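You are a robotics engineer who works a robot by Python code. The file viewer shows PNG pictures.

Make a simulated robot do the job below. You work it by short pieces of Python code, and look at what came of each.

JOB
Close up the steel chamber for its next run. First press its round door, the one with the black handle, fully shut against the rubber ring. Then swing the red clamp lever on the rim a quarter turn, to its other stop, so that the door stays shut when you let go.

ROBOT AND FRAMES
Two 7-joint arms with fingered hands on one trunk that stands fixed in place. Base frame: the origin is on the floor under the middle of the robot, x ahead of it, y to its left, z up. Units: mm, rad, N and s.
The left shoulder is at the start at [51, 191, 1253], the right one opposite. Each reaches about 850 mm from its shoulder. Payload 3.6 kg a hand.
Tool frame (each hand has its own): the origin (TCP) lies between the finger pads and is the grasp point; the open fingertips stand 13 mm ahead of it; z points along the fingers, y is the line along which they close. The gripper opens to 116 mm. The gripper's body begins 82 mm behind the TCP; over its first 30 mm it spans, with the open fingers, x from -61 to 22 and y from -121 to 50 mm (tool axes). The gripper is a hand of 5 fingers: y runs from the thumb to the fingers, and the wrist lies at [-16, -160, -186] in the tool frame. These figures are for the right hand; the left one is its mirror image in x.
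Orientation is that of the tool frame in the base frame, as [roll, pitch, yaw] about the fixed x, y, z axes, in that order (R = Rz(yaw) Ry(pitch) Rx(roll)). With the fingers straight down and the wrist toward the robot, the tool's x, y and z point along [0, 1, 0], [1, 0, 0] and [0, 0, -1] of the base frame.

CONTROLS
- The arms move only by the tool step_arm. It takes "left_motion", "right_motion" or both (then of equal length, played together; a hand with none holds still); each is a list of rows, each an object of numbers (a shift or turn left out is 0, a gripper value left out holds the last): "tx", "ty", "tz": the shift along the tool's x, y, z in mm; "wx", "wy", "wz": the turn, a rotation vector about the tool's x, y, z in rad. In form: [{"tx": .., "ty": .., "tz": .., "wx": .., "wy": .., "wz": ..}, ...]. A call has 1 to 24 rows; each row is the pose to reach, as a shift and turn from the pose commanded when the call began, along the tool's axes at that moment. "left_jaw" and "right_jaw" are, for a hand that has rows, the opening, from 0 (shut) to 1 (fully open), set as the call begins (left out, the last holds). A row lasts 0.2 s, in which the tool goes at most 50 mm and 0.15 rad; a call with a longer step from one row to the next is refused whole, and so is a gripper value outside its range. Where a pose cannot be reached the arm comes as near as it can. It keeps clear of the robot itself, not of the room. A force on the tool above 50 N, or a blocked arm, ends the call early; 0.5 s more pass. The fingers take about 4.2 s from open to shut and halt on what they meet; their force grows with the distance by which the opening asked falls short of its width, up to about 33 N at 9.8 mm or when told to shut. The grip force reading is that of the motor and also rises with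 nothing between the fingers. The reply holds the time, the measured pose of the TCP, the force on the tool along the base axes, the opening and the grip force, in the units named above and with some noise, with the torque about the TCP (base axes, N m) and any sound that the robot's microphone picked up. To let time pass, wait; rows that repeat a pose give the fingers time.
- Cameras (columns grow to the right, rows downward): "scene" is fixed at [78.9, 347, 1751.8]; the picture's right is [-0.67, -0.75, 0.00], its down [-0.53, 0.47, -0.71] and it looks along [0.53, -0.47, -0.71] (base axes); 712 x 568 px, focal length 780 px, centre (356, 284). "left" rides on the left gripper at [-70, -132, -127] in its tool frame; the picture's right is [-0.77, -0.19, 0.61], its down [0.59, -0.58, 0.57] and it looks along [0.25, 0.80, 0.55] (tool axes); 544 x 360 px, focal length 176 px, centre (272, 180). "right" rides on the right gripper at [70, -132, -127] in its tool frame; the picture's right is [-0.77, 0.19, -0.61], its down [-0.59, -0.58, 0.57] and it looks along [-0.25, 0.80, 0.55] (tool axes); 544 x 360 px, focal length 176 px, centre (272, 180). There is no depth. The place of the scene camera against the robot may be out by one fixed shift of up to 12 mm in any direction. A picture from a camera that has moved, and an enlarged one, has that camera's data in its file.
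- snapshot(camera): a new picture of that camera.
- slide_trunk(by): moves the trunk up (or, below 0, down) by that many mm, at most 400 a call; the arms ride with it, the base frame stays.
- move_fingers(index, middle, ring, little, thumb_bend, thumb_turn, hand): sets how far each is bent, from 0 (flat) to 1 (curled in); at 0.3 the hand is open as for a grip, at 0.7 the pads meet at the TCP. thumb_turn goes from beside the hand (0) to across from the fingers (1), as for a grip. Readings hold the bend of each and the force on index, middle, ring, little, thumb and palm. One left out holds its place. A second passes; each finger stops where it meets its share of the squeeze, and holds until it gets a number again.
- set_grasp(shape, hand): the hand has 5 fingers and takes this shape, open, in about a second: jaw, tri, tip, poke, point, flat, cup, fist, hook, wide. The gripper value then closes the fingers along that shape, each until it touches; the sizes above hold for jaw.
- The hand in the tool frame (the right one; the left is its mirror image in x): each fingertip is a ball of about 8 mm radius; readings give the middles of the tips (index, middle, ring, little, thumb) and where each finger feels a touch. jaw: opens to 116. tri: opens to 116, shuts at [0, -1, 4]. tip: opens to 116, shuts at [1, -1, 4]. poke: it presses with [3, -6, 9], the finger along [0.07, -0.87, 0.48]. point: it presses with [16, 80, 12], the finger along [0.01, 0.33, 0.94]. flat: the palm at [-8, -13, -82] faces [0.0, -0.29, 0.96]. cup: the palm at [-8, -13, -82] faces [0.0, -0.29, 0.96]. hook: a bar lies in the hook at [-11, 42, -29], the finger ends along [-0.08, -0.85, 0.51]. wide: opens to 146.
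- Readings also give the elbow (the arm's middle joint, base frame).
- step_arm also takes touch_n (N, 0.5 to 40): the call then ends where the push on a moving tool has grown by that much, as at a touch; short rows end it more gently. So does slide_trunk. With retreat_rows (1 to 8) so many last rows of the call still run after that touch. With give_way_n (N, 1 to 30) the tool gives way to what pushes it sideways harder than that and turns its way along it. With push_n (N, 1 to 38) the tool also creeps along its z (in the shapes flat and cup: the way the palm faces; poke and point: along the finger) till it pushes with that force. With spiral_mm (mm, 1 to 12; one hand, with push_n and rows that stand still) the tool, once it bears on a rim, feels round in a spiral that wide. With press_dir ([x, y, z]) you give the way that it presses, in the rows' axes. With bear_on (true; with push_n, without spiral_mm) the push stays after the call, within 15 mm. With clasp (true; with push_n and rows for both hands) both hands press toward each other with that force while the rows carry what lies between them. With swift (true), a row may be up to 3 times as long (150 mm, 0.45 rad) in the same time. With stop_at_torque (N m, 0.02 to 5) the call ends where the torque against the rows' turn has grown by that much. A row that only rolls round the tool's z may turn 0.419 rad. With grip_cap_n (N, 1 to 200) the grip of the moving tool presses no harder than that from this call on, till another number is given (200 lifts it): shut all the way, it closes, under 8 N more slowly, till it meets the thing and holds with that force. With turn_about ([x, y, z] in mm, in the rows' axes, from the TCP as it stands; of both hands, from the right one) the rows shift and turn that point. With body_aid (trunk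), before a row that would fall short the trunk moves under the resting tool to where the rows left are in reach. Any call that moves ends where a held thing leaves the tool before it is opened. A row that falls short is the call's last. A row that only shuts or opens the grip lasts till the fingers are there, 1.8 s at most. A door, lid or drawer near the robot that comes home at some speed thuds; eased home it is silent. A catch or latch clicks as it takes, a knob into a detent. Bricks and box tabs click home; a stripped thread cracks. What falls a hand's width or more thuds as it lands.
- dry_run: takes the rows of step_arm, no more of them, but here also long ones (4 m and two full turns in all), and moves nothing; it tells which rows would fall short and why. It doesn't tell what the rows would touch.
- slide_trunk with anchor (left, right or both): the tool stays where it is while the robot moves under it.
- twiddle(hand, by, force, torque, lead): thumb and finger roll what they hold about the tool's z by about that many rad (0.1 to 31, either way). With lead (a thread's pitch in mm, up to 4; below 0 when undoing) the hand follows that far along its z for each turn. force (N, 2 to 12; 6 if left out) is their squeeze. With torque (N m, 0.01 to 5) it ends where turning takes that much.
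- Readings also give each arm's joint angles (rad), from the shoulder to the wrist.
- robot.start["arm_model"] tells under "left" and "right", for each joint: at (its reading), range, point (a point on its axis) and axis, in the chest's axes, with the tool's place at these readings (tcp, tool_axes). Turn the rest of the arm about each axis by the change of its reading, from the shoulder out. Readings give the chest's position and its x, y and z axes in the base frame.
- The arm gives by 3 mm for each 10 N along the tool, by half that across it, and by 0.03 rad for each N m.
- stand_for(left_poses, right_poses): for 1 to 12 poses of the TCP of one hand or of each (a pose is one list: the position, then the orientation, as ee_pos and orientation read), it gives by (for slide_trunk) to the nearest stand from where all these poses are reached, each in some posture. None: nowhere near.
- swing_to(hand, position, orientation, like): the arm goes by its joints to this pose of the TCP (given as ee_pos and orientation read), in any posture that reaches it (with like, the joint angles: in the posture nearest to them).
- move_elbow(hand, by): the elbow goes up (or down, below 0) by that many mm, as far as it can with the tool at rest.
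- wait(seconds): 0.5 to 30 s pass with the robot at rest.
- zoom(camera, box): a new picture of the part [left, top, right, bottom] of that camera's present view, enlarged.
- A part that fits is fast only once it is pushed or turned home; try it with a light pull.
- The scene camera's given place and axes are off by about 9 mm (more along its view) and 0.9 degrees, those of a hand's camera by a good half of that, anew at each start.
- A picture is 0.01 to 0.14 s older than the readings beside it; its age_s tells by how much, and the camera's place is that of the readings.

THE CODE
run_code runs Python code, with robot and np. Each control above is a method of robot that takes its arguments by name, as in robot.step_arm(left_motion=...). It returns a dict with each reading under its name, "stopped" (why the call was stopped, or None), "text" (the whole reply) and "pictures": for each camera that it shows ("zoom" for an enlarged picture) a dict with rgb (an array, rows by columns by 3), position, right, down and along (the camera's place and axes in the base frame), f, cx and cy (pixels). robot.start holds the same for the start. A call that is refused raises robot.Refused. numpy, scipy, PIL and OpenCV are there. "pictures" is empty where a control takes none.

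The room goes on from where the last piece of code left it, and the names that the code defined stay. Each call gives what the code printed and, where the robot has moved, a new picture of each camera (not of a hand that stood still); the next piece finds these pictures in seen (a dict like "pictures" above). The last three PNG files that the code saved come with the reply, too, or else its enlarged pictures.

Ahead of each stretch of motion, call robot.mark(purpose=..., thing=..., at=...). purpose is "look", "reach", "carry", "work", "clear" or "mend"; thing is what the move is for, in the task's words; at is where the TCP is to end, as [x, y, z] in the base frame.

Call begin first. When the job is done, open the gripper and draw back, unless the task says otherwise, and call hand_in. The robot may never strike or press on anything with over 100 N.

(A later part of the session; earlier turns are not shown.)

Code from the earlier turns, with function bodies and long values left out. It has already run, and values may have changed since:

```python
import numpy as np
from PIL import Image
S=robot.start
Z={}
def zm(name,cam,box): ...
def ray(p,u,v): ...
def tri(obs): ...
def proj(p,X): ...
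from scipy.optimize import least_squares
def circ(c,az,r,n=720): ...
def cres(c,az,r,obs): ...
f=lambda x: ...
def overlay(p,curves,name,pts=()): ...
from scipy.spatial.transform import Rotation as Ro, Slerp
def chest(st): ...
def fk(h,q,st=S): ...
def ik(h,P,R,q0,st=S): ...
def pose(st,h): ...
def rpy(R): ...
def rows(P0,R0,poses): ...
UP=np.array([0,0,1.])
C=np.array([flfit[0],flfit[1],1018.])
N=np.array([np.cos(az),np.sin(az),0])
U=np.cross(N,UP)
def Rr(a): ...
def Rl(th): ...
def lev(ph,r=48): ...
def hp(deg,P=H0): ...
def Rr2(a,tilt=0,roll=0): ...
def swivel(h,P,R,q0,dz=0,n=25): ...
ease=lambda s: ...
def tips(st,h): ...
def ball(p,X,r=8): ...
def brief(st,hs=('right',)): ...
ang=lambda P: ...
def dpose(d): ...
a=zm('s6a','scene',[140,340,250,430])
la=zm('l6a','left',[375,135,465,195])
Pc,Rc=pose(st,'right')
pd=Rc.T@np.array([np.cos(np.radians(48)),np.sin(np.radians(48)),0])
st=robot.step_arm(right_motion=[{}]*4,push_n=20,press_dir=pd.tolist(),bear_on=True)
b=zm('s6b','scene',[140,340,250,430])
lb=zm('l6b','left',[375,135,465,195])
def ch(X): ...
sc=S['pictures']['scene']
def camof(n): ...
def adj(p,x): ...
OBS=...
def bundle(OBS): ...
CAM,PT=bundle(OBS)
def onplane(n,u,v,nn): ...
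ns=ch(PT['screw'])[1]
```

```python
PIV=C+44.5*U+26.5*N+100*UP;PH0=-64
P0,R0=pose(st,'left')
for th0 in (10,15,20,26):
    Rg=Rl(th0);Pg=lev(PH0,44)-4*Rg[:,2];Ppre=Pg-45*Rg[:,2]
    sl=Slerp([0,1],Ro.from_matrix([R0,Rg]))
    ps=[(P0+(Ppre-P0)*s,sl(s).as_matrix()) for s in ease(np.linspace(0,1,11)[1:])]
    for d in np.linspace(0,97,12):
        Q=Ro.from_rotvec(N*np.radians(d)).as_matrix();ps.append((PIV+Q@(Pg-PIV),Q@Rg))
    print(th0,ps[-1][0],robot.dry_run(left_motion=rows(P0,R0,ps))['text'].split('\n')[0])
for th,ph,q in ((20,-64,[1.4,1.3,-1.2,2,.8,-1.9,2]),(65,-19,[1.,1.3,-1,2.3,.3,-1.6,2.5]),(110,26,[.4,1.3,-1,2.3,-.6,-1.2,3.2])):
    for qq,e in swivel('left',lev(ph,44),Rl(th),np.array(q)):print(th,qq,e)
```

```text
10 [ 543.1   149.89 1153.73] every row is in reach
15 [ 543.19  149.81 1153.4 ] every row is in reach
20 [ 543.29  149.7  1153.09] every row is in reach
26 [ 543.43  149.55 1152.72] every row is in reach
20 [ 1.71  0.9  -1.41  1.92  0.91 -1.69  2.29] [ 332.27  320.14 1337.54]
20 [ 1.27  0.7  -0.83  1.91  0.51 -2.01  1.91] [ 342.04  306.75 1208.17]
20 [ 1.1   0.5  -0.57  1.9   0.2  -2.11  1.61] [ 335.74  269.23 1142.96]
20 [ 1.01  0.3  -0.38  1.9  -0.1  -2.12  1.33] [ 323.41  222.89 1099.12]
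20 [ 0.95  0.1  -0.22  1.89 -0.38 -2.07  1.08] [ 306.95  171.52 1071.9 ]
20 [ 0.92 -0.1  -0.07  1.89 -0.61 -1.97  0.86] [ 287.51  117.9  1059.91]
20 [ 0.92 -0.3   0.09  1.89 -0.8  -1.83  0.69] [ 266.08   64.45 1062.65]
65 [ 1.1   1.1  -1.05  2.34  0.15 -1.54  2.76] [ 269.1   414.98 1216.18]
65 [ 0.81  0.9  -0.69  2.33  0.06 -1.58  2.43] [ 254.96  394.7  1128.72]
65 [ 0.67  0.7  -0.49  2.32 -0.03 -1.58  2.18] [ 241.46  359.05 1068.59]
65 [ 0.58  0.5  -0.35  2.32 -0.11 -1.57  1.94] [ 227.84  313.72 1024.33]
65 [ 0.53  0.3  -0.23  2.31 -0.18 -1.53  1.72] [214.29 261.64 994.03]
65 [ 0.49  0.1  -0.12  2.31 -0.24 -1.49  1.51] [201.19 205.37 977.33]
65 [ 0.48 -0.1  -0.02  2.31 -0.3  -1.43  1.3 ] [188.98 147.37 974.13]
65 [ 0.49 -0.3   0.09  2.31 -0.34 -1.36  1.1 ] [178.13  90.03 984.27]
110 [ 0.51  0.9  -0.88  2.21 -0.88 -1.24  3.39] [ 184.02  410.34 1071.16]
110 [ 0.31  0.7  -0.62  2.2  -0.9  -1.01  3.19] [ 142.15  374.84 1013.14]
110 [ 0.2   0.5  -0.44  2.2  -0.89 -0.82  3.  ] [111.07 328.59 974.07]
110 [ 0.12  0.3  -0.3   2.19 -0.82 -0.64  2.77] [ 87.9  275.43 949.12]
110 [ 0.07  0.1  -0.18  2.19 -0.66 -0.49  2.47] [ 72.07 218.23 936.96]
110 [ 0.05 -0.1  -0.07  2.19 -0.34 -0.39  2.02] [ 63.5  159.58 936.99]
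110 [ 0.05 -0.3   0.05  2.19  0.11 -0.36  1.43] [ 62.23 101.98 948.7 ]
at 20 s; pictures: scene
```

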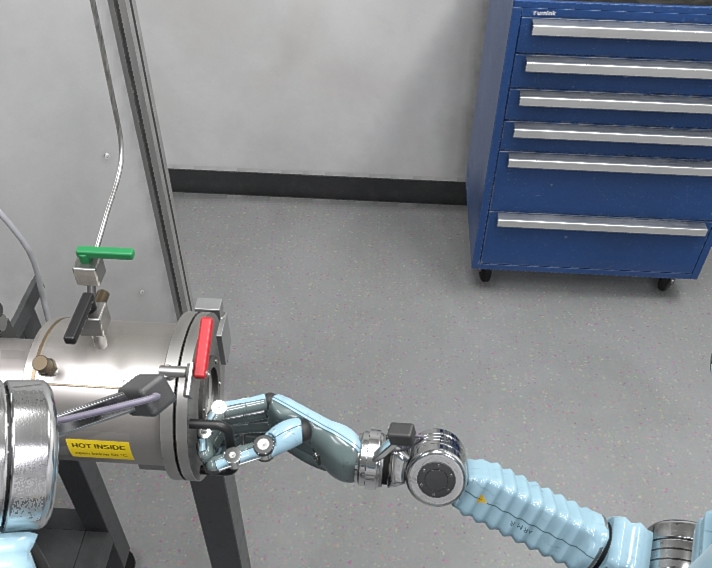

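```python
TH0=21
Rg=Rl(TH0);Pg=lev(PH0,43)-4*Rg[:,2];Ppre=Pg-35*Rg[:,2]
robot.mark(purpose='reach',thing='red clamp lever',at=Pg.tolist())
st=robot.set_grasp(shape='tri',hand='left')
P0,R0=pose(st,'left')
sl=Slerp([0,1],Ro.from_matrix([R0,Rg]))
Pm=Ppre-60*Rg[:,2]
ps=[((1-s)**2*P0+2*s*(1-s)*Pm+s*s*Ppre,sl(s).as_matrix()) for s in ease(np.linspace(0,1,14)[1:])]
st=robot.step_arm(left_motion=rows(P0,R0,ps),left_jaw=0.33)
brief(st,('left','right'))
zm('r8','right',[150,10,290,150]);zm('s8','scene',[120,260,290,430]);zm('l8','left',[200,130,370,290])
```

```text
t 24.9 stopped None
left_ee_pos: [580.8, 114.6, 1173.0]
left_orientation: [-3.141, 0.364, 2.347]
left_ft_force: [1.2, -0.3, -0.7]
left_moment: [0.01, -0.01, 0.01]
left_opening: 36.2
left_gripper_force: 0.0
left_shape: tri
left_bend: [0.57, 0.57, 0.95, 0.96, 0.58, 1.0]
left_finger forces: [0.1, 0.0, 0.0, 0.0, 0.1, 0.0]
left_fingertips: [[-9.7, 26.3, 5.0], [10.6, 27.4, 5.1], [26.1, -27.1, -51.1], [36.8, -29.1, -60.6], [-0.1, -26.2, 4.4]]
left_joint angles: [1.538, 0.92, -1.103, 1.967, 0.834, -1.861, 2.129]
left_elbow: [328.9, 336.3, 1301.5]
right_ee_pos: [534.9, 150.0, 1022.0]
right_orientation: [3.02, -1.57, 1.675]
right_ft_force: [-12.5, -16.1, 4.3]
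right_still pressing with: 20
right_moment: [-0.2, 0.08, -0.42]
right_opening: 6.0
right_gripper_force: 2.6
right_shape: jaw
right_bend: [0.71, 0.73, 0.7, 0.65, 0.63, 1.0]
right_finger forces: [0.1, 15.7, 4.1, 0.1, 0.0, 0.1]
right_fingertips: [[8.1, 3.6, 5.3], [-9.3, -1.8, 2.0], [-26.2, 8.2, -0.2], [-44.3, 18.9, -15.8], [1.1, -9.6, 3.8]]
right_touch: [-, [-8.8, 28.0, 3.4], [-28.0, 36.3, -4.1], -, -]
right_joint angles: [0.251, -0.03, -0.414, 1.696, -2.473, 0.375, -2.155]
right_elbow: [121.5, -164.2, 944.9]
left joints allow a turn about the tool's z of: [1.396, -1.396]
r8 451.2 405.7 437.1 (360, 544, 3)
s8 2607.1 860.5 80.2 (568, 712, 3)
l8 394.8 242.8 112.5 (360, 544, 3)
at 25 s; pictures: scene, right, left, r8.png, s8.png, l8.png
```

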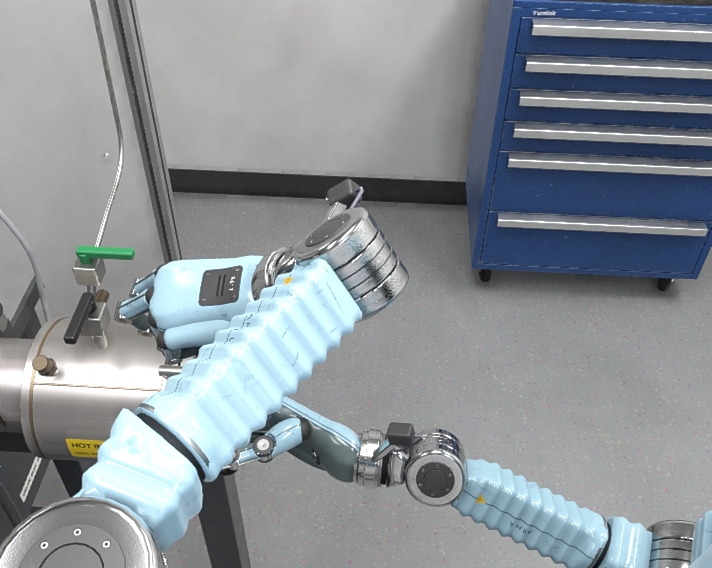

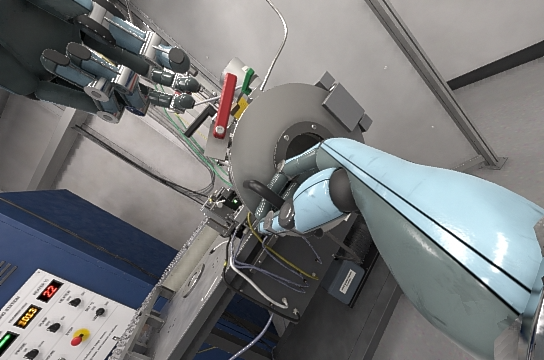

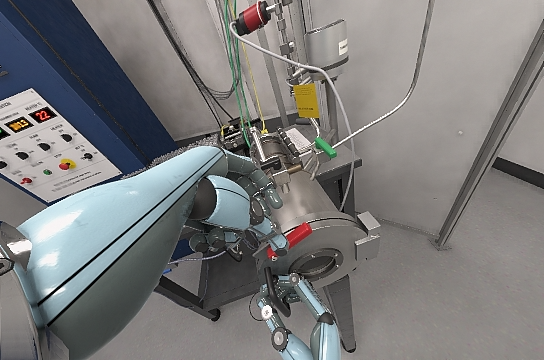

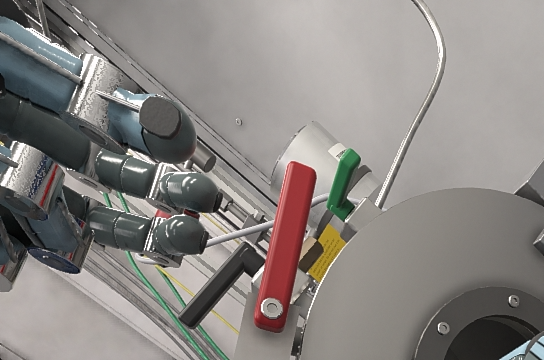

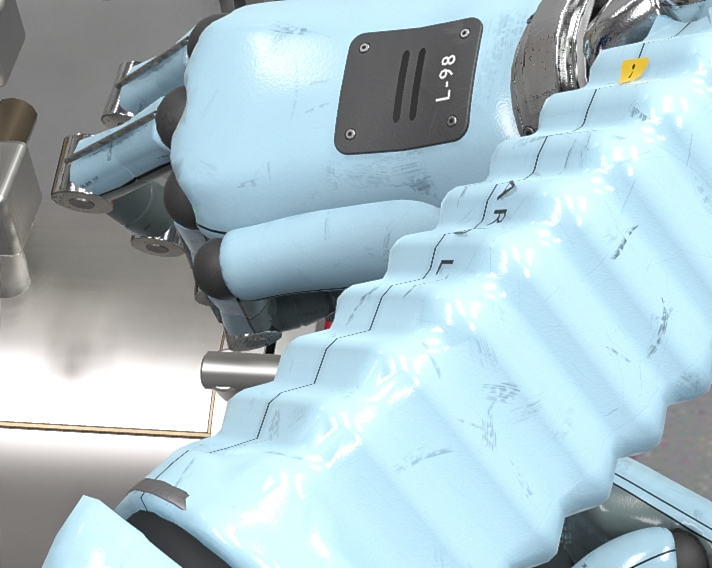

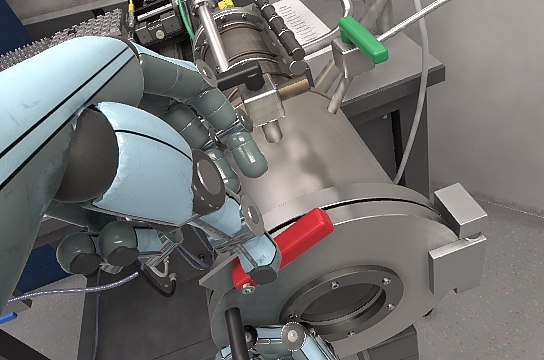

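```python
OBS['screw']+=[('l8',247,290),('r8',272,308)]
OBS['hb1']+=[('l8',465,225)];OBS['hb2']+=[('l8',487,216)];OBS['hb3']+=[('l8',436,192)];OBS['hb4']+=[('l8',459,183)]
OBS['ws1']+=[('r8',444,329)]
OBS.pop('tongue_root');OBS.pop('tiptopfront');OBS.pop('hcorner')
CAM,PT=bundle(OBS)
print(tri([('l8',247,290),('r8',272,308)]),tri([('l8',247,290),('l_cl',354,238),('l7',290,241)]))
zm('l8b','left',[245,185,335,275])
def levbox(ph,piv=None):
    piv=PIV if piv is None else piv
    ph=np.radians(ph);t=np.cos(ph)*UP+np.sin(ph)*U;r=np.cross(N,t);out=[]
    for s in(-6,6):out.append(np.array([piv+s*N+a*t+b*r for a,b in((-6,-5),(60,-5),(60,5),(-6,5),(-6,-5))]))
    return out
T=tips(st,'left')
for n in('r8','l8b'):
    overlay(Z[n],levbox(PH0)+[ball(Z[n],X) for X in T],'o'+n)
    p=adj(Z[n],CAM[camof(n)])
    overlay(p,levbox(PH0)+[ball(p,X) for X in T],'oa'+n)
Image.fromarray(np.vstack([np.hstack([np.array(Image.open(a+n+'.png')) for a in('o','oa')]) for n in('r8','l8b')])).save('cmp.png')
```

```text
rms 1.1544003790841832
[[  3.91  -4.25  -4.77  -5.47  -4.25  11.12]
 [  4.59  -5.42   1.47  -3.88   6.66 -19.38]
 [  0.61  -8.81   3.97  -2.85  -2.77   8.46]]
screw [ 563.08  121.11 1113.45] [37.8 32.4 95.5]
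hb1 [ 681.95   35.25 1052.52] [-106.8    7.6   34.5]
hb2 [ 693.04   22.46 1055.43] [-123.7    8.6   37.4]
hb3 [ 701.34   56.92 1055.81] [-104.9  -21.4   37.8]
hb4 [ 714.78   43.92 1055.59] [-123.6  -21.9   37.6]
ws1 [ 607.31   92.79 1056.06] [-13.4  20.6  38.1]
(array([ 552.9,  116.7, 1115.1]), [3.1, 3.1]) (array([ 559.7,  120.5, 1105.3]), [2.7, 0.8, 2.0])
l8b 701.9 200.0 -20.0 (360, 544, 3)
at 25 s; pictures: ol8b.png, oal8b.png, cmp.png
```

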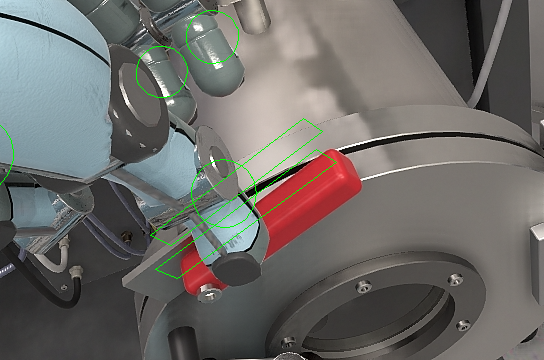

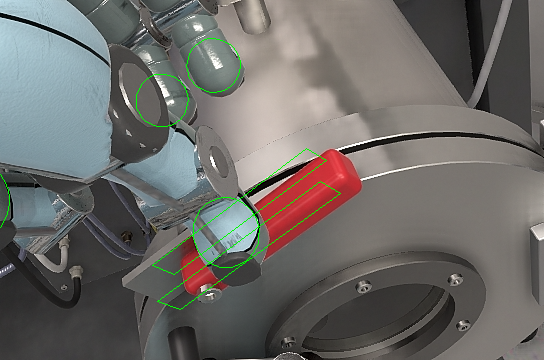

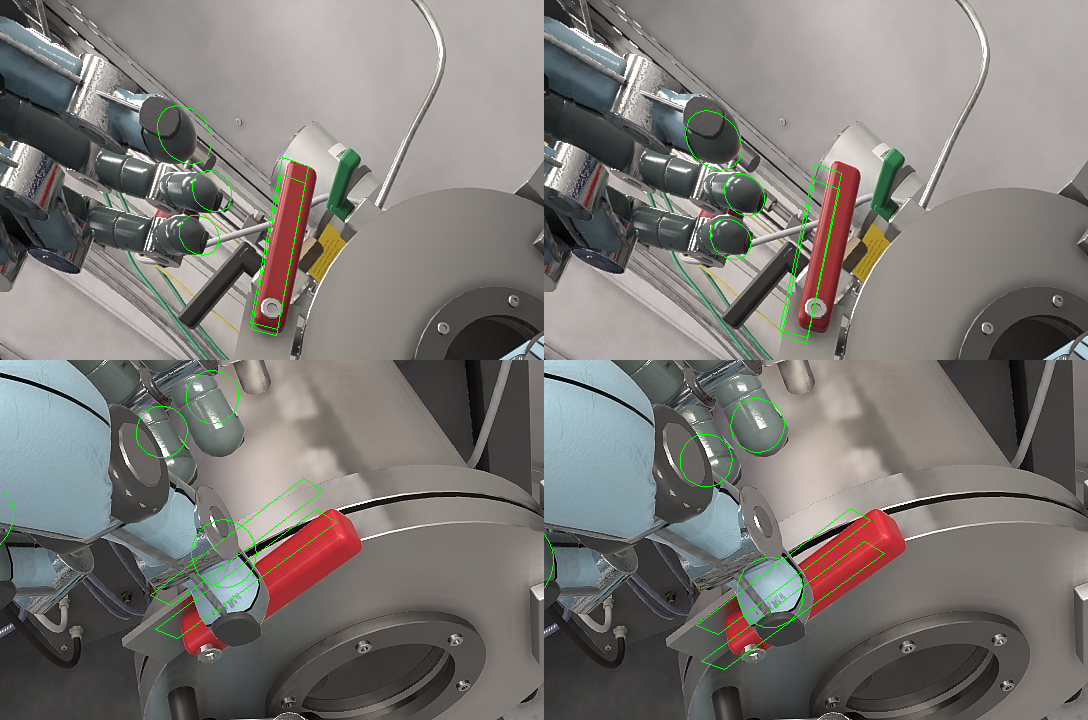

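```python
Tl=tips(st,'left')
Tr=np.array([553.5,-114.7,1017.5])+Ro.from_euler('xyz',[-0.026,-1.568,-1.111]).apply([[9,40,4.8],[0,-40.7,4.5]])
KN=[('s2_h',493,280,Tr[1]),('s2_h',236,173,Tr[0]),('r2_door',343,127,Tr[0]),('l8b',217,71,Tl[0]),('l8b',171,103,Tl[1]),('r8',198,192,Tl[0]),('r8',185,236,Tl[1]),('r8',170,138,Tl[4])]
OBS['screw']=[o for o in OBS['screw'] if o[0]!='l8']+[('l8b',209,295)]
OBS['ws1']+=[('l8b',364,289)]
OBS['ws2']=[('s6',318,203),('r8',514,301),('l8b',456,281)]
OBS['ws1']=[('r7',485,311),('r8',444,329),('l8b',364,289),('s6',296,238)]
def bundle(OBS,KN):
    ks=list(OBS);X0=np.array([tri(OBS[k])[0] for k in ks])
    sig=np.r_[[7]*3,[10]*3,[5]*3,[7]*3,[5]*3,[7]*3]
    def f(x,pr=False):
        cams=x[:18].reshape(3,6);X=x[18:].reshape(-1,3);r=[x[:18]/sig]
        for k,Xk in zip(ks,X):
            for n,u,v in OBS[k]:
                o,d=ray(adj(Z[n],cams[camof(n)]),u,v);r.append(np.cross(d,Xk-o)/1.0)
                if pr:print(k,n,np.linalg.norm(r[-1]).round(1),end='; ')
        for n,u,v,Xk in KN:
            o,d=ray(adj(Z[n],cams[camof(n)]),u,v);r.append(np.cross(d,Xk-o)/1.0)
            if pr:print('kn',n,np.linalg.norm(r[-1]).round(1),end='; ')
        return np.concatenate(r)
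    r=least_squares(f,np.r_[np.zeros(18),X0.ravel()]);f(r.x,True)
    print('\nrms',r.fun[18:].std());print(r.x[:18].reshape(3,6))
    out=dict(zip(ks,r.x[18:].reshape(-1,3)))
    for k in ks:print(k,out[k],ch(out[k]))
    return r.x[:18].reshape(3,6),out
CAM,PT=bundle(OBS,KN)
ns=ch(PT['screw'])[1]
for nm,u,v in(('tip mid',277,69),('root mid',228,314)):
    print(nm,ch(onplane('r7',u,v,ns-2.5)))
PIV=PT['screw']-8.5*N
for n in('r8','l8b','s7','l7'):
    p=adj(Z[n],CAM[camof(n)])
    overlay(p,levbox(PH0)+[ball(p,X) for X in Tl],'oa'+n)
ims=[np.array(Image.open('oa'+n+'.png').resize((544,360))) for n in('r8','l8b','s7','l7')]
Image.fromarray(np.vstack([np.hstack(ims[:2]),np.hstack(ims[2:])])).save('cmp.png')
```

```text
screw s_cl 0.5; screw r_cl 0.7; screw l_cl 0.2; screw r7 0.1; screw s7 0.7; screw l7 1.1; screw r4_h 1.3; screw r8 0.6; screw l8b 0.3; hb1 s_cl 0.3; hb1 r_hi 0.9; hb1 l8 1.1; hb2 s_cl 0.3; hb2 r_hi 0.6; hb2 l_cl 0.2; hb2 l8 1.0; hb3 s_cl 0.5; hb3 r_hi 0.3; hb3 l_cl 0.1; hb3 l8 0.2; hb4 s_cl 0.2; hb4 r_hi 0.4; hb4 l_cl 0.2; hb4 l8 0.5; ws1 r7 0.0; ws1 r8 0.5; ws1 l8b 0.2; ws1 s6 0.6; ws2 s6 0.4; ws2 r8 0.4; ws2 l8b 0.1; kn s2_h 0.7; kn s2_h 0.3; kn r2_door 1.5; kn l8b 0.6; kn l8b 1.3; kn r8 0.9; kn r8 0.9; kn r8 0.7; 
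rms 0.3809379957426959
[[ -5.64  -1.58  -3.72   5.51   4.91 -12.24]
 [  1.68  -4.79   4.39  -7.12   6.55  -3.17]
 [ -1.62  -8.8    3.64   3.18   0.4    7.47]]
screw [ 563.5   121.36 1115.3 ] [37.6 31.9 97.3]
hb1 [ 677.99   35.64 1061.15] [-103.7   10.1   43.2]
hb2 [ 689.87   23.2  1062.58] [-120.9   10.4   44.6]
hb3 [ 698.63   57.12 1062.22] [-102.8  -19.6   44.2]
hb4 [ 711.85   44.26 1062.07] [-121.3  -20.1   44.1]
ws1 [ 607.87   99.18 1054.11] [-9.3 15.7 36.1]
ws2 [ 633.17   74.2  1033.62] [-44.8  15.2  15.6]
tip mid [-15.5  29.4 121.9]
root mid [44.5 29.4 93.2]
at 25 s; pictures: oas7.png, oal7.png, cmp.png
```

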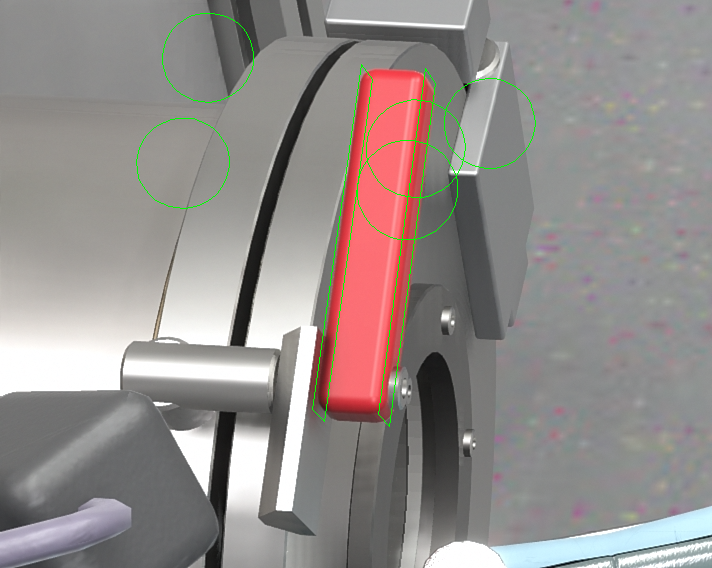

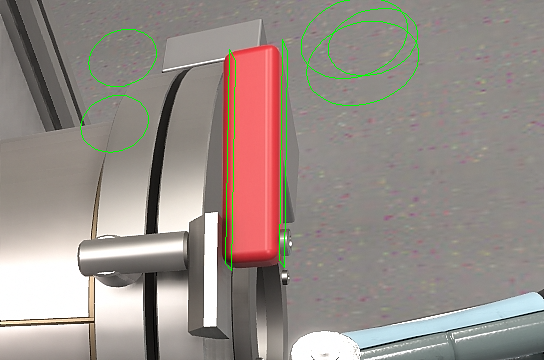

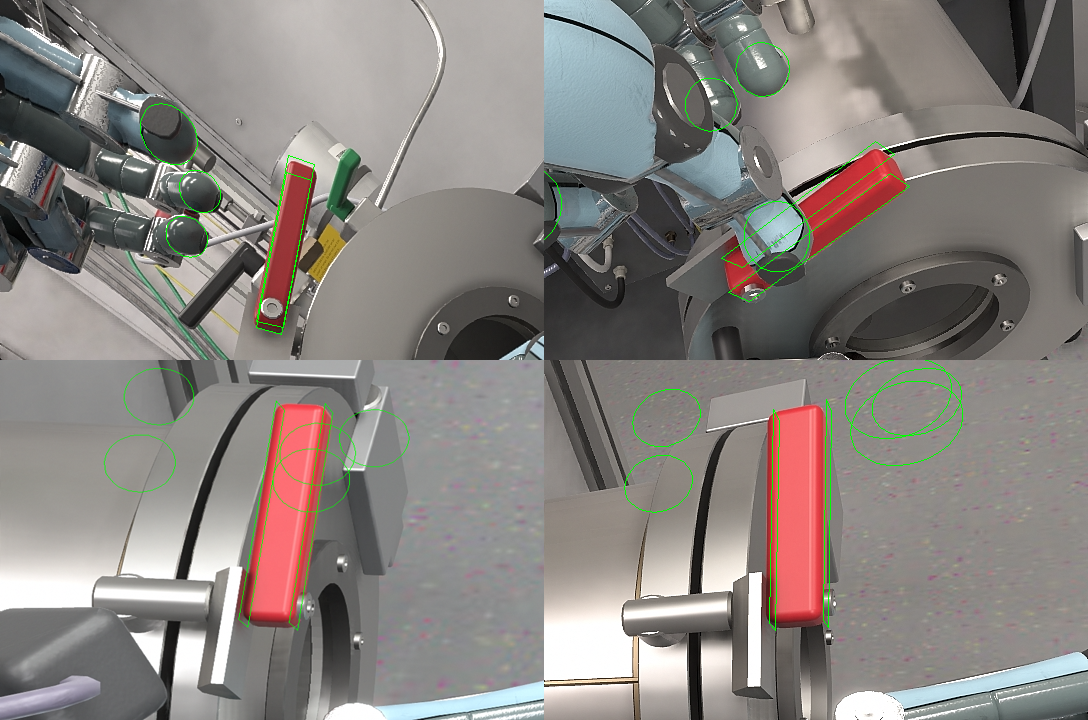

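```python
PH0=-64.7
Pc,Rc=ps[-1]
Rg=Rl(22);Pg=lev(PH0,42)-3.8*Rg[:,2]
sl=Slerp([0,1],Ro.from_matrix([Rc,Rg]))
Pm=Pg-18*Rg[:,2]
ps=[((1-s)**2*Pc+2*s*(1-s)*Pm+s*s*Pg,sl(s).as_matrix()) for s in ease(np.linspace(0,1,6)[1:])]
robot.mark(purpose='reach',thing='red clamp lever',at=Pg.tolist())
st=robot.step_arm(left_motion=rows(Pc,Rc,ps),left_jaw=0.2)
print(Pg,st['left_ee_pos'],st['left_ft_force'],st['stopped'])
if st['stopped'] is None and np.linalg.norm(st['left_ft_force'])<4 and np.linalg.norm(Pg-st['left_ee_pos'])<3:
    st=robot.step_arm(left_motion=[{}],left_jaw=0.0,grip_cap_n=28)
brief(st,('left','right'))
zm('r9','right',[165,40,285,150]);zm('l9','left',[225,175,335,275])
```

```text
[ 595.15  101.21 1136.77] [596.2, 101.8, 1137.4] [-0.4, -0.9, -0.4] None
t 27.9 stopped None
left_ee_pos: [596.4, 102.1, 1135.9]
left_orientation: [-3.14, 0.384, 2.348]
left_ft_force: [-1.9, -1.8, 0.3]
left_mean force: [-0.23, -0.75, 0.33]
left_moment: [-0.04, -0.01, 0.09]
left_opening: 7.3
left_gripper_force: 27.9
left_shape: tri
left_bend: [0.68, 0.69, 0.98, 1.0, 0.67, 1.0]
left_finger forces: [13.1, 11.2, 0.1, 0.0, 26.3, 0.1]
left_fingertips: [[-10.5, 10.2, 3.9], [9.6, 10.5, 5.0], [24.8, -28.3, -57.8], [37.6, -29.1, -66.6], [1.0, -13.0, 3.4]]
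left_touch: [[-10.1, 5.1, 3.4], [8.9, 4.9, 4.0], -, -, [0.7, -7.9, 3.9]]
left_joint angles: [1.48, 0.86, -1.145, 1.92, 0.742, -1.808, 2.166]
left_elbow: [336.3, 329.2, 1277.2]
right_ee_pos: [534.7, 150.2, 1021.7]
right_orientation: [3.02, -1.57, 1.675]
right_ft_force: [-11.3, -14.7, 2.1]
right_mean force: [-11.6, -15.23, 3.45]
right_still pressing with: 20
right_moment: [-0.18, 0.05, -0.43]
right_opening: 6.0
right_gripper_force: 3.7
right_shape: jaw
right_bend: [0.71, 0.73, 0.7, 0.65, 0.63, 1.0]
right_finger forces: [0.0, 14.5, 3.9, 0.0, 0.0, 0.1]
right_fingertips: [[8.1, 3.6, 5.3], [-9.3, -1.8, 2.0], [-26.2, 8.2, -0.2], [-44.3, 18.9, -15.8], [1.1, -9.6, 3.8]]
right_touch: [-, [-8.7, 28.0, 4.5], [-28.4, 35.5, -5.2], -, -]
right_joint angles: [0.253, -0.03, -0.414, 1.696, -2.471, 0.375, -2.155]
right_elbow: [122.7, -169.4, 948.4]
left joints allow a turn about the tool's z of: [2.793, -1.396]
r9 574.2 425.8 458.2 (360, 544, 3)
l9 631.7 243.2 18.0 (360, 544, 3)
at 28 s; pictures: scene, left, r9.png, l9.png
```

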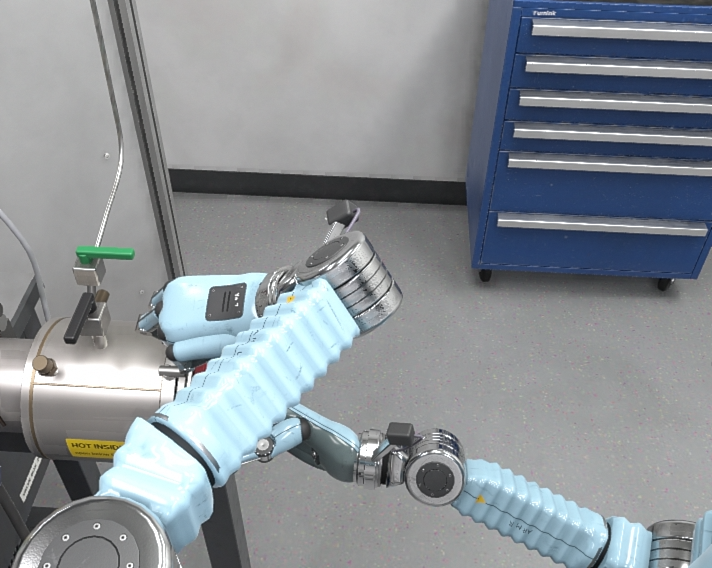

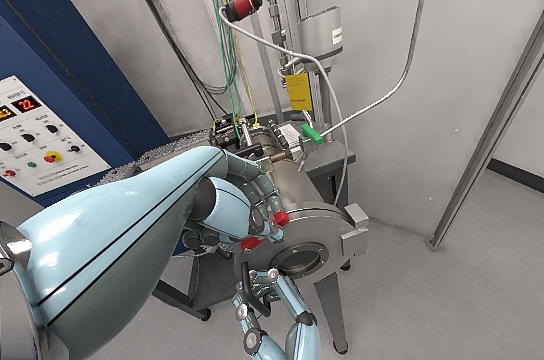

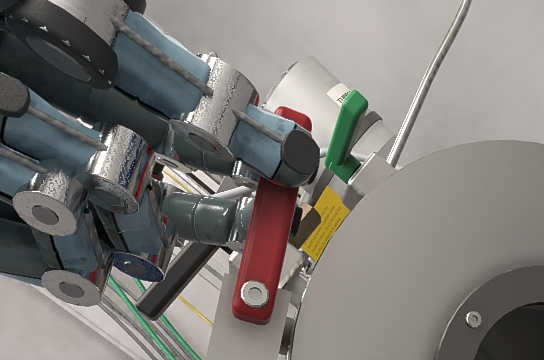

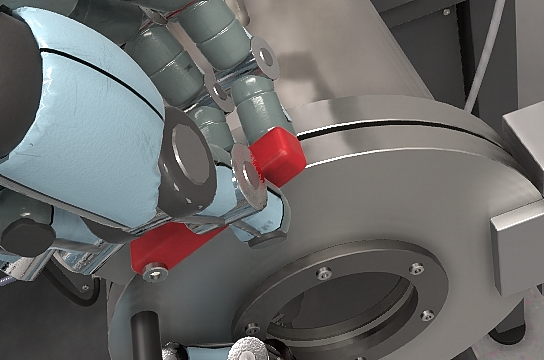

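```python
Pc,Rc=ps[-1];Pg0,Rg0=Pc.copy(),Rc.copy()
def arc(d):
    Q=Ro.from_rotvec(N*np.radians(d)).as_matrix();return PIV+Q@(Pg0-PIV),Q@Rg0
ds=[2,7,13,19,25,31,37,43,49,55,61,67,73,78,82,85.5,88,90,92,94]
ps=[arc(d) for d in ds]
t=robot.dry_run(left_motion=rows(Pc,Rc,ps))['text'];print(t)
if t.startswith('every'):
    robot.mark(purpose='work',thing='red clamp lever',at=arc(90)[0].tolist())
    st=robot.step_arm(left_motion=rows(Pc,Rc,ps),touch_n=14)
    brief(st,('left','right'))
    P,R=pose(st,'left');print('turned',np.degrees(Ro.from_matrix(R@Rg0.T).as_rotvec()@N))
    zm('r10','right',[150,50,290,190]);zm('l10','left',[200,165,350,300]);zm('s10','scene',[110,290,290,470])
```

```text
every row is in reach
left fingertips at the last pose, as now bent (base frame): [[560.0, 153.0, 1161.0], [566.0, 147.0, 1144.0], [505.0, 155.0, 1103.0], [502.0, 157.0, 1088.0], [547.0, 134.0, 1152.0]]
t 32.3 stopped None
left_ee_pos: [556.0, 143.5, 1153.6]
left_orientation: [0.009, 1.122, -0.792]
left_ft_force: [7.5, -5.1, 2.9]
left_moment: [-0.01, 0.06, 0.04]
left_opening: 7.3
left_gripper_force: 28.1
left_shape: tri
left_bend: [0.68, 0.69, 1.0, 1.0, 0.67, 1.0]
left_finger forces: [12.7, 12.3, 0.0, 0.1, 24.0, 0.0]
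left_fingertips: [[-10.5, 10.2, 3.9], [9.6, 10.5, 5.0], [25.8, -24.6, -65.6], [37.8, -25.7, -71.9], [1.0, -13.0, 3.4]]
left_touch: [[-10.1, 4.4, 4.0], [9.0, 4.9, 4.3], -, -, [0.3, -9.1, 2.0]]
left_joint angles: [0.106, 0.23, -0.272, 2.1, -1.019, -0.518, 2.997]
left_elbow: [84.2, 256.6, 944.4]
right_ee_pos: [536.1, 150.1, 1021.7]
right_orientation: [3.02, -1.57, 1.675]
right_ft_force: [-11.9, -14.3, 5.0]
right_still pressing with: 20
right_moment: [-0.21, 0.06, -0.4]
right_opening: 6.0
right_gripper_force: 3.2
right_shape: jaw
right_bend: [0.71, 0.73, 0.71, 0.65, 0.63, 1.0]
right_finger forces: [0.0, 14.9, 4.0, 0.0, 0.0, 0.1]
right_fingertips: [[8.1, 3.6, 5.3], [-11.3, -2.2, 1.0], [-27.3, 7.4, -1.3], [-44.3, 18.9, -15.8], [1.1, -9.6, 3.8]]
right_touch: [-, [-9.5, 27.6, 3.7], [-28.1, 35.4, -3.3], -, -]
right_joint angles: [0.255, -0.033, -0.415, 1.693, -2.473, 0.375, -2.157]
right_elbow: [124.1, -163.4, 948.6]
left joints allow a turn about the tool's z of: [0.0, -3.491]
turned 93.71343162970322
r10 451.2 405.7 334.3 (360, 544, 3)
l10 467.9 264.0 40.0 (360, 544, 3)
s10 2462.2 848.3 -18.9 (568, 712, 3)
at 32 s; pictures: scene, left, r10.png, l10.png, s10.png
```

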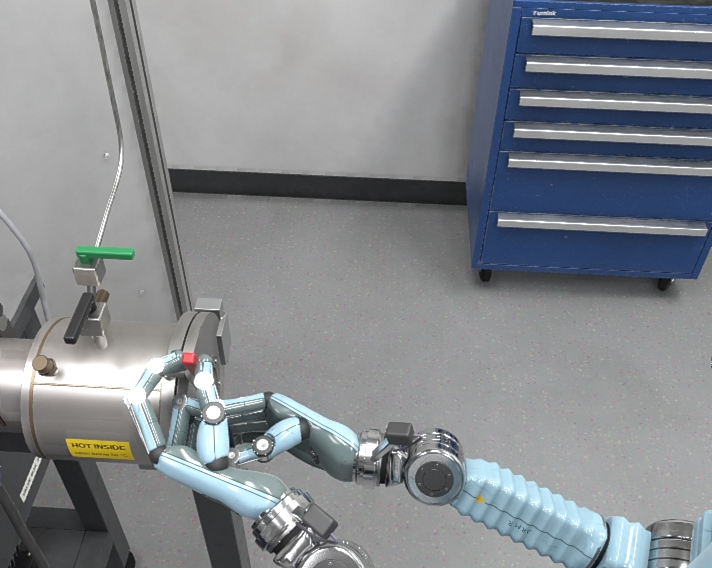

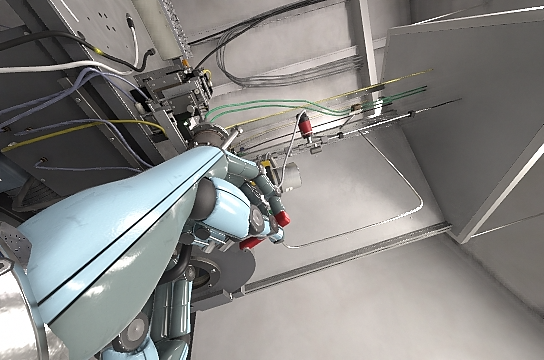

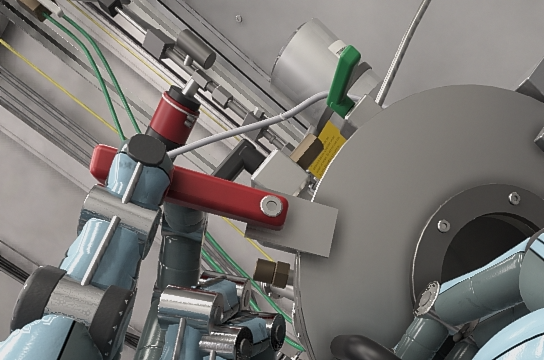

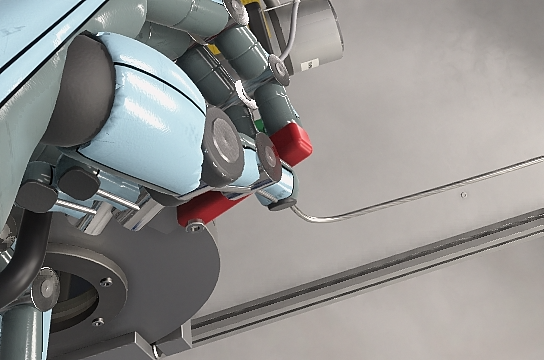

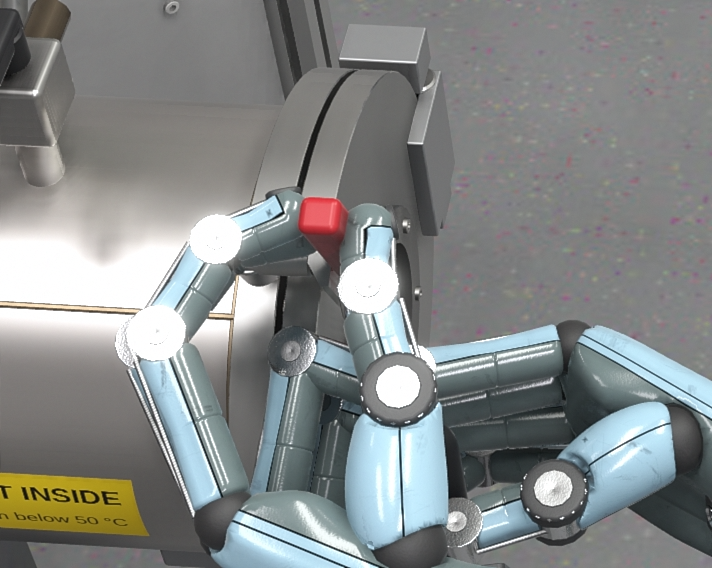

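```python
zm('r11','right',[165,95,260,160])
def levang(n,a,b,nn):
    A=ch(onplane(n,*a,nn));B=ch(onplane(n,*b,nn));return np.degrees(np.arctan2(A[0]-B[0],A[2]-B[2]))
print('start',levang('r7',(277,69),(228,314),ns-2.5),'now',levang('r10',(94,163),(285,210),ns-2.5))
p=adj(Z['r11'],CAM[1]);overlay(p,levbox(PH0+90),'o11')
p=adj(Z['s10'],CAM[0]);overlay(p,levbox(PH0+90),'o12')
p=adj(Z['r7'],CAM[1]);overlay(p,levbox(PH0),'o13')
```

```text
r11 971.8 601.5 470.8 (360, 544, 3)
start -64.43665594161332 now 26.76399405643862
at 32 s; pictures: o11.png, o12.png, o13.png
```

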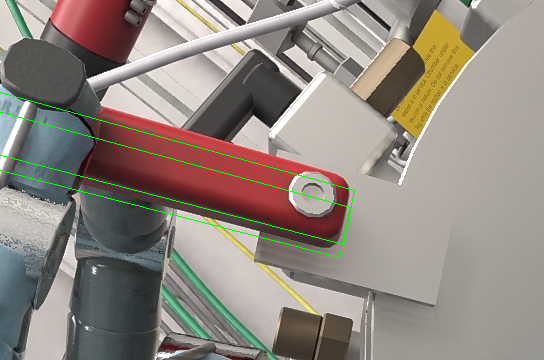

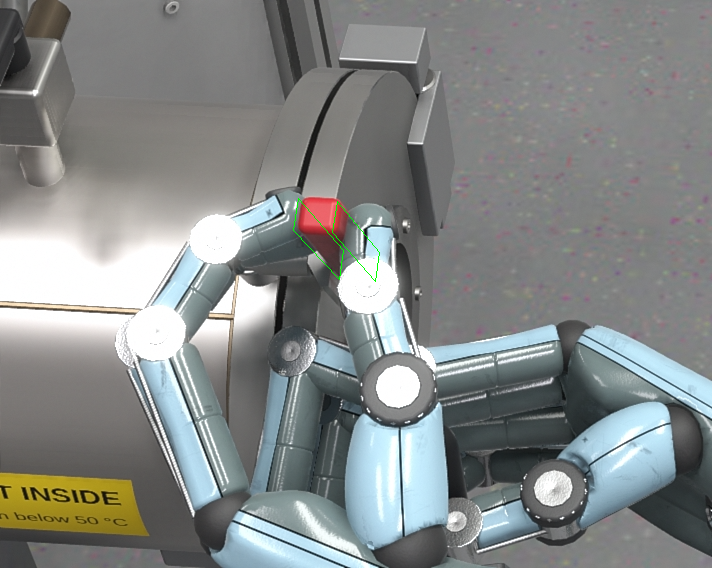

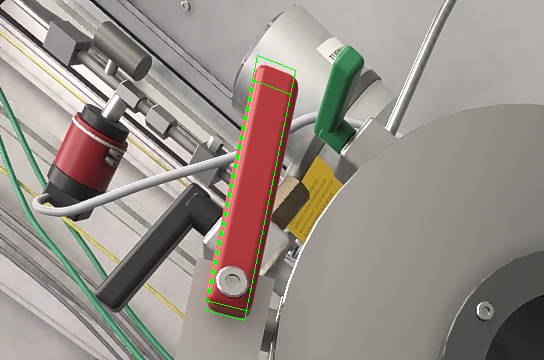

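```python
Pc,Rc=ps[-1]
Ps,Rs=pose(S,'left')
rad=np.cos(np.radians(27))*UP+np.sin(np.radians(27))*U
Pe=np.array([505.,265,1265]);Pm=Pc+75*rad+15*U
sl=Slerp([0,1],Ro.from_matrix([Rc,Rs]))
ps=[(Pc,Rc)]+[((1-s)**2*Pc+2*s*(1-s)*Pm+s*s*Pe,sl(0.8*s).as_matrix()) for s in ease(np.linspace(0,1,18)[1:])]
rw=rows(Pc,Rc,ps)
t=robot.dry_run(left_motion=rw)['text'];print(t)
hand=np.array([[-10,26,5],[10,26,5],[10,45,-10],[10,60,-38],[-10,58,-40],[0,-26,4],[28,5,-25],[44,0,-35],[40,-28,-66]])
for p,r in ps[::2]:
    X=np.array([ch(x) for x in p+hand@r.T]);print(p,'min n',X[:,1].min(),'min rad',np.hypot(X[:,0],X[:,2]).min().round(),'black valve',np.linalg.norm(X-[25,-113,120],axis=1).min().round())
if t.startswith('every'):
    robot.mark(purpose='clear',thing='red clamp lever',at=Pe.tolist())
    rw[0]={}
    st=robot.step_arm(left_motion=rw,left_jaw=0.3)
    brief(st,('left','right'))
    zm('r12','right',[190,120,330,260]);zm('s12','scene',[150,350,310,490])
```

```text
every row is in reach
left fingertips at the last pose, as now bent (base frame): [[517.0, 258.0, 1266.0], [516.0, 275.0, 1259.0], [469.0, 311.0, 1311.0], [466.0, 325.0, 1313.0], [494.0, 264.0, 1259.0]]
[ 552.79  144.43 1150.26] min n -36.6 min rad 107.0 black valve 100.0
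[ 550.19  147.19 1155.34] min n -37.7 min rad 116.0 black valve 102.0
[ 543.58  155.23 1168.6 ] min n -41.0 min rad 141.0 black valve 107.0
[ 534.87  168.58 1186.91] min n -46.4 min rad 177.0 black valve 119.0
[ 525.82  186.87 1207.26] min n -53.9 min rad 210.0 black valve 137.0
[ 517.77  208.75 1227.06] min n -62.7 min rad 238.0 black valve 157.0
[ 511.52  231.51 1244.18] min n -71.7 min rad 263.0 black valve 174.0
[ 507.36  251.24 1256.97] min n -79.6 min rad 283.0 black valve 189.0
[ 505.27  263.3  1264.04] min n -84.6 min rad 293.0 black valve 197.0
t 38.4 stopped None
left_ee_pos: [505.8, 268.1, 1264.5]
left_orientation: [2.996, 0.385, 1.644]
left_ft_force: [0.0, 0.6, -0.8]
left_moment: [-0.03, 0.04, 0.0]
left_opening: 35.7
left_gripper_force: 0.1
left_shape: tri
left_bend: [0.58, 0.58, 0.95, 0.96, 0.58, 1.0]
left_finger forces: [0.1, 0.1, 0.1, 0.0, 0.0, 0.0]
left_fingertips: [[-9.0, 25.0, 4.2], [10.4, 24.9, 3.9], [26.5, -27.3, -51.0], [36.1, -28.5, -60.3], [-0.8, -25.9, 4.1]]
left_joint angles: [-0.07, 1.951, 0.457, 2.086, 1.48, -0.752, 1.147]
left_elbow: [72.2, 478.9, 1370.8]
right_ee_pos: [536.1, 150.3, 1021.8]
right_orientation: [3.02, -1.57, 1.675]
right_ft_force: [-13.6, -15.9, 3.6]
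right_still pressing with: 20
right_moment: [-0.18, 0.06, -0.48]
right_opening: 0.2
right_gripper_force: 3.1
right_shape: jaw
right_bend: [0.71, 0.73, 0.71, 0.65, 0.74, 1.0]
right_finger forces: [0.0, 18.0, 3.1, 0.0, 0.0, 0.0]
right_fingertips: [[8.1, 3.6, 5.3], [-11.3, -2.2, 1.0], [-27.3, 7.4, -1.3], [-44.3, 18.9, -15.8], [1.1, -9.6, 3.8]]
right_touch: [-, [-10.5, 26.6, 2.7], [-28.0, 34.1, -4.0], -, -]
right_joint angles: [0.257, -0.033, -0.41, 1.695, -2.475, 0.379, -2.155]
right_elbow: [125.5, -166.0, 945.9]
left joints allow a turn about the tool's z of: [0.349, -1.222]
r12 451.2 302.9 154.3 (360, 544, 3)
s12 3165.7 867.2 -267.8 (568, 712, 3)
at 38 s; pictures: scene, right, left, r12.png, s12.png
```

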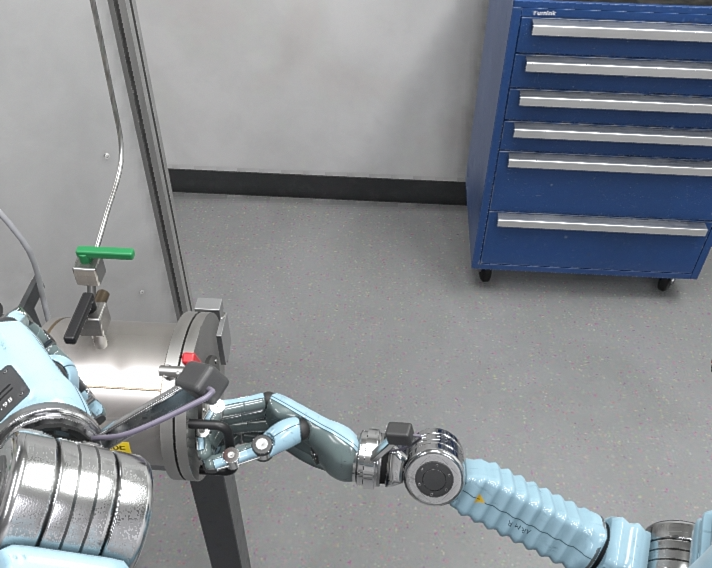

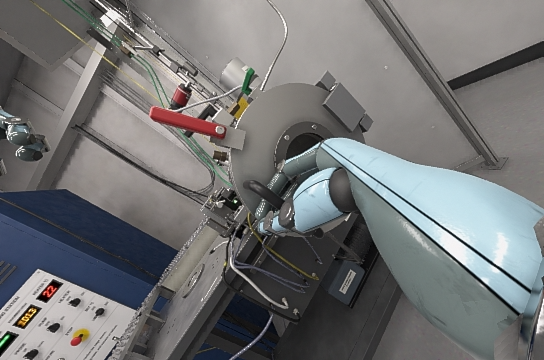

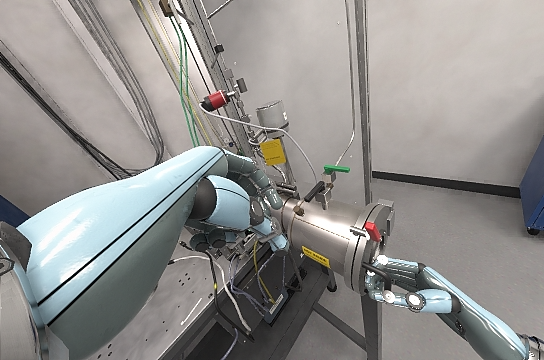

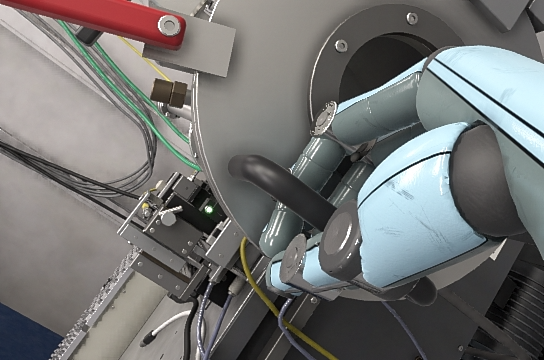

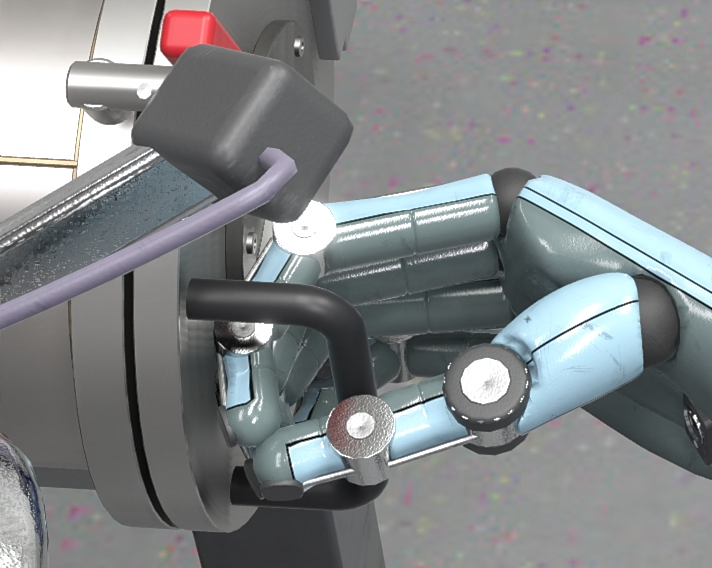

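```python
def atri(obs): return tri([(adj(Z[n],CAM[camof(n)]),u,v) for n,u,v in obs])
P,R=pose(st,'right')
tl=lambda X:(R.T@(np.array(X)-P)).round(1)
# vertical bar: intersect the vertical planes through rays
def vbar(obs):
    A=[];b=[]
    for n,u,v in obs:
        o,d=ray(adj(Z[n],CAM[camof(n)]),u,v);m=np.array([-d[1],d[0]]);m/=np.linalg.norm(m);A.append(m);b.append(m@o[:2])
    x=np.linalg.lstsq(np.array(A),np.array(b),rcond=None)[0];return np.r_[x,1020],np.array(A)@x-b
B,e=vbar([('s12',352,375),('r12',300,197),('l5',331,275)]);print('bar',B,e,tl(B),ch(B))
for nm,ob in(('leg foot top',[('s12',189,299),('r12',238,167)]),('PIP',[('s12',304,226),('r12',323,118)]),('thumb IP',[('s12',361,425),('r12',293,260)]),('thumb MP',[('s12',486,379),('r12',338,233)]),('index tip',[('s12',252,424),('r12',273,241)])):
    X,e=atri(ob);print(nm,X,e,tl(X),ch(X))
def onz(n,u,v,z):
    o,d=ray(adj(Z[n],CAM[camof(n)]),u,v);return o+d*(z-o[2])/d[2]
print('DIP',tl(onz('s12',243,325,P[2]+18)),'MCP',tl(onz('s12',515,200,P[2]+12)))
Pp=np.array([553.5,-114.7,1017.5]);Rp=Ro.from_euler('xyz',[-0.026,-1.568,-1.111]).as_matrix()
for nm,u,v,h in(('PIP',265,17,19),('DIP',225,96,18),('mDIP',200,150,-1),('tIP',493,200,10),('tMP',533,108,12)):print('open63',nm,(Rp.T@(onz('s2_h',u,v,Pp[2]+h)-Pp)).round(1))
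print('N in tool',R.T@N,'U in tool',R.T@U)
o,d=ray(adj(Z['s12'],CAM[0]),300,491);X=o+d*((ch(B)[0]-(o-C)@U)/(d@U));print('lower leg',X,tl(X))
```

```text
bar [ 534.15  125.48 1020.  ] [-0.69  0.17  0.63] [ -1.8  -1.5 -24.8] [61.1 50.   2. ]
leg foot top [ 561.6  155.  1059.9] [0.4, 0.4] [38.1 25.4  5.1] [63.   9.7 41.9]
PIP [ 571.   113.9 1046.4] [0.8, 0.8] [ 24.6  35.5 -35.8] [27.1 31.8 28.4]
thumb IP [ 515.8  135.4 1032.2] [0.3, 0.3] [ 10.4 -20.  -15.3] [81.1 56.1 14.2]
thumb MP [ 503.2  103.2 1037.3] [0.3, 0.3] [ 15.5 -32.1 -47.7] [66.9 87.7 19.3]
index tip [ 536.8  156.1 1031.8] [1.1, 1.1] [10.   0.6  5.8] [81.1 26.7 13.8]
DIP [18.  22.3 -6.6] MCP [ 11.9  13.  -89.7]
open63 PIP [ 19.1  54.1 -48.1]
open63 DIP [ 18.   52.  -13.9]
open63 mDIP [-1.  57.1 -7.4]
open63 tIP [ 10.  -32.5 -14.8]
open63 tMP [ 12.1 -30.7 -52.2]
N in tool [-0.   -0.7  -0.71] U in tool [ 0.   -0.71  0.7 ]
lower leg [549.86 140.84 965.03] [-56.8  13.9  -9.2]
at 38 s; pictures: none, as the robot has not moved
```

```python
Pe=np.array([510.,-50,1040])
robot.mark(purpose='clear',thing='round door',at=Pe.tolist())
rw=[dict(tx=0.5,ty=-4,tz=-6),dict(tx=1.5,ty=-6,tz=-12),dict(tx=2,ty=-6.5,tz=-17),dict(tx=2,ty=-6.5,tz=-20.5)]
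st=robot.step_arm(right_motion=rw,right_jaw=0.17)
brief(st)
P,R=pose(st,'right');bb=R.T@(B-P);print('bar in tool',bb)
ft=np.array(st['right_fingertips'])
if st['stopped'] is None and np.linalg.norm(st['right_ft_force'])<6 and ft[:3,1].min()-ft[4,1]>30:
    ymid=(ft[:3,1].min()+ft[4,1])/2
    dy=bb[1]-ymid-1
    P1=P+R@np.array([0,dy,-9]);P2=P+R@np.array([0,dy,-22]);Pm=P+R@np.array([0,dy,-90])
    ps=[(P+R@np.array([0,dy*0.6,-2.5]),R),(P1,R),(P2,R)]+[((1-s)**2*P2+2*s*(1-s)*Pm+s*s*Pe,R) for s in (0.14,0.32,0.52,0.71,0.86,0.96,1)]
    t=robot.dry_run(right_motion=rows(P,R,ps))['text'];print(t)
    if t.startswith('every'):
        st=robot.step_arm(right_motion=rows(P,R,ps),right_jaw=0.4)
        brief(st)
zm('s13','scene',[140,290,320,490]);zm('s13b','scene',[150,350,310,490]);zm('l13','left',[290,155,440,310])
```

```text
t 39.7 stopped None
right_ee_pos: [529.3, 138.0, 1022.5]
right_orientation: [-1.839, -1.564, 0.264]
right_ft_force: [-6.2, -3.7, -0.6]
right_moment: [-0.03, 0.05, -0.16]
right_opening: 18.7
right_gripper_force: 0.0
right_shape: jaw
right_bend: [0.63, 0.6, 0.63, 0.63, 0.65, 1.0]
right_finger forces: [0.0, 6.9, 0.1, 0.0, 0.0, 0.0]
right_fingertips: [[8.5, 17.8, 4.3], [-9.6, 21.5, 4.9], [-27.3, 18.1, 0.3], [-44.5, 21.3, -15.8], [0.0, -17.8, 3.9]]
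right_touch: [-, [-8.6, 49.1, 0.0], -, -, -]
right_joint angles: [0.236, 0.017, -0.414, 1.745, -2.438, 0.393, -2.145]
right_elbow: [122.1, -182.8, 943.4]
right joints allow a turn about the tool's z of: [0.175, -1.047]
bar in tool [ -2.49   4.92 -12.49]
s13 2216.0 713.8 -17.0 (568, 712, 3)
s13b 3165.7 867.2 -267.8 (568, 712, 3)
l13 407.5 56.0 58.1 (360, 544, 3)
at 40 s; pictures: scene, right, s13.png, s13b.png, l13.png
```

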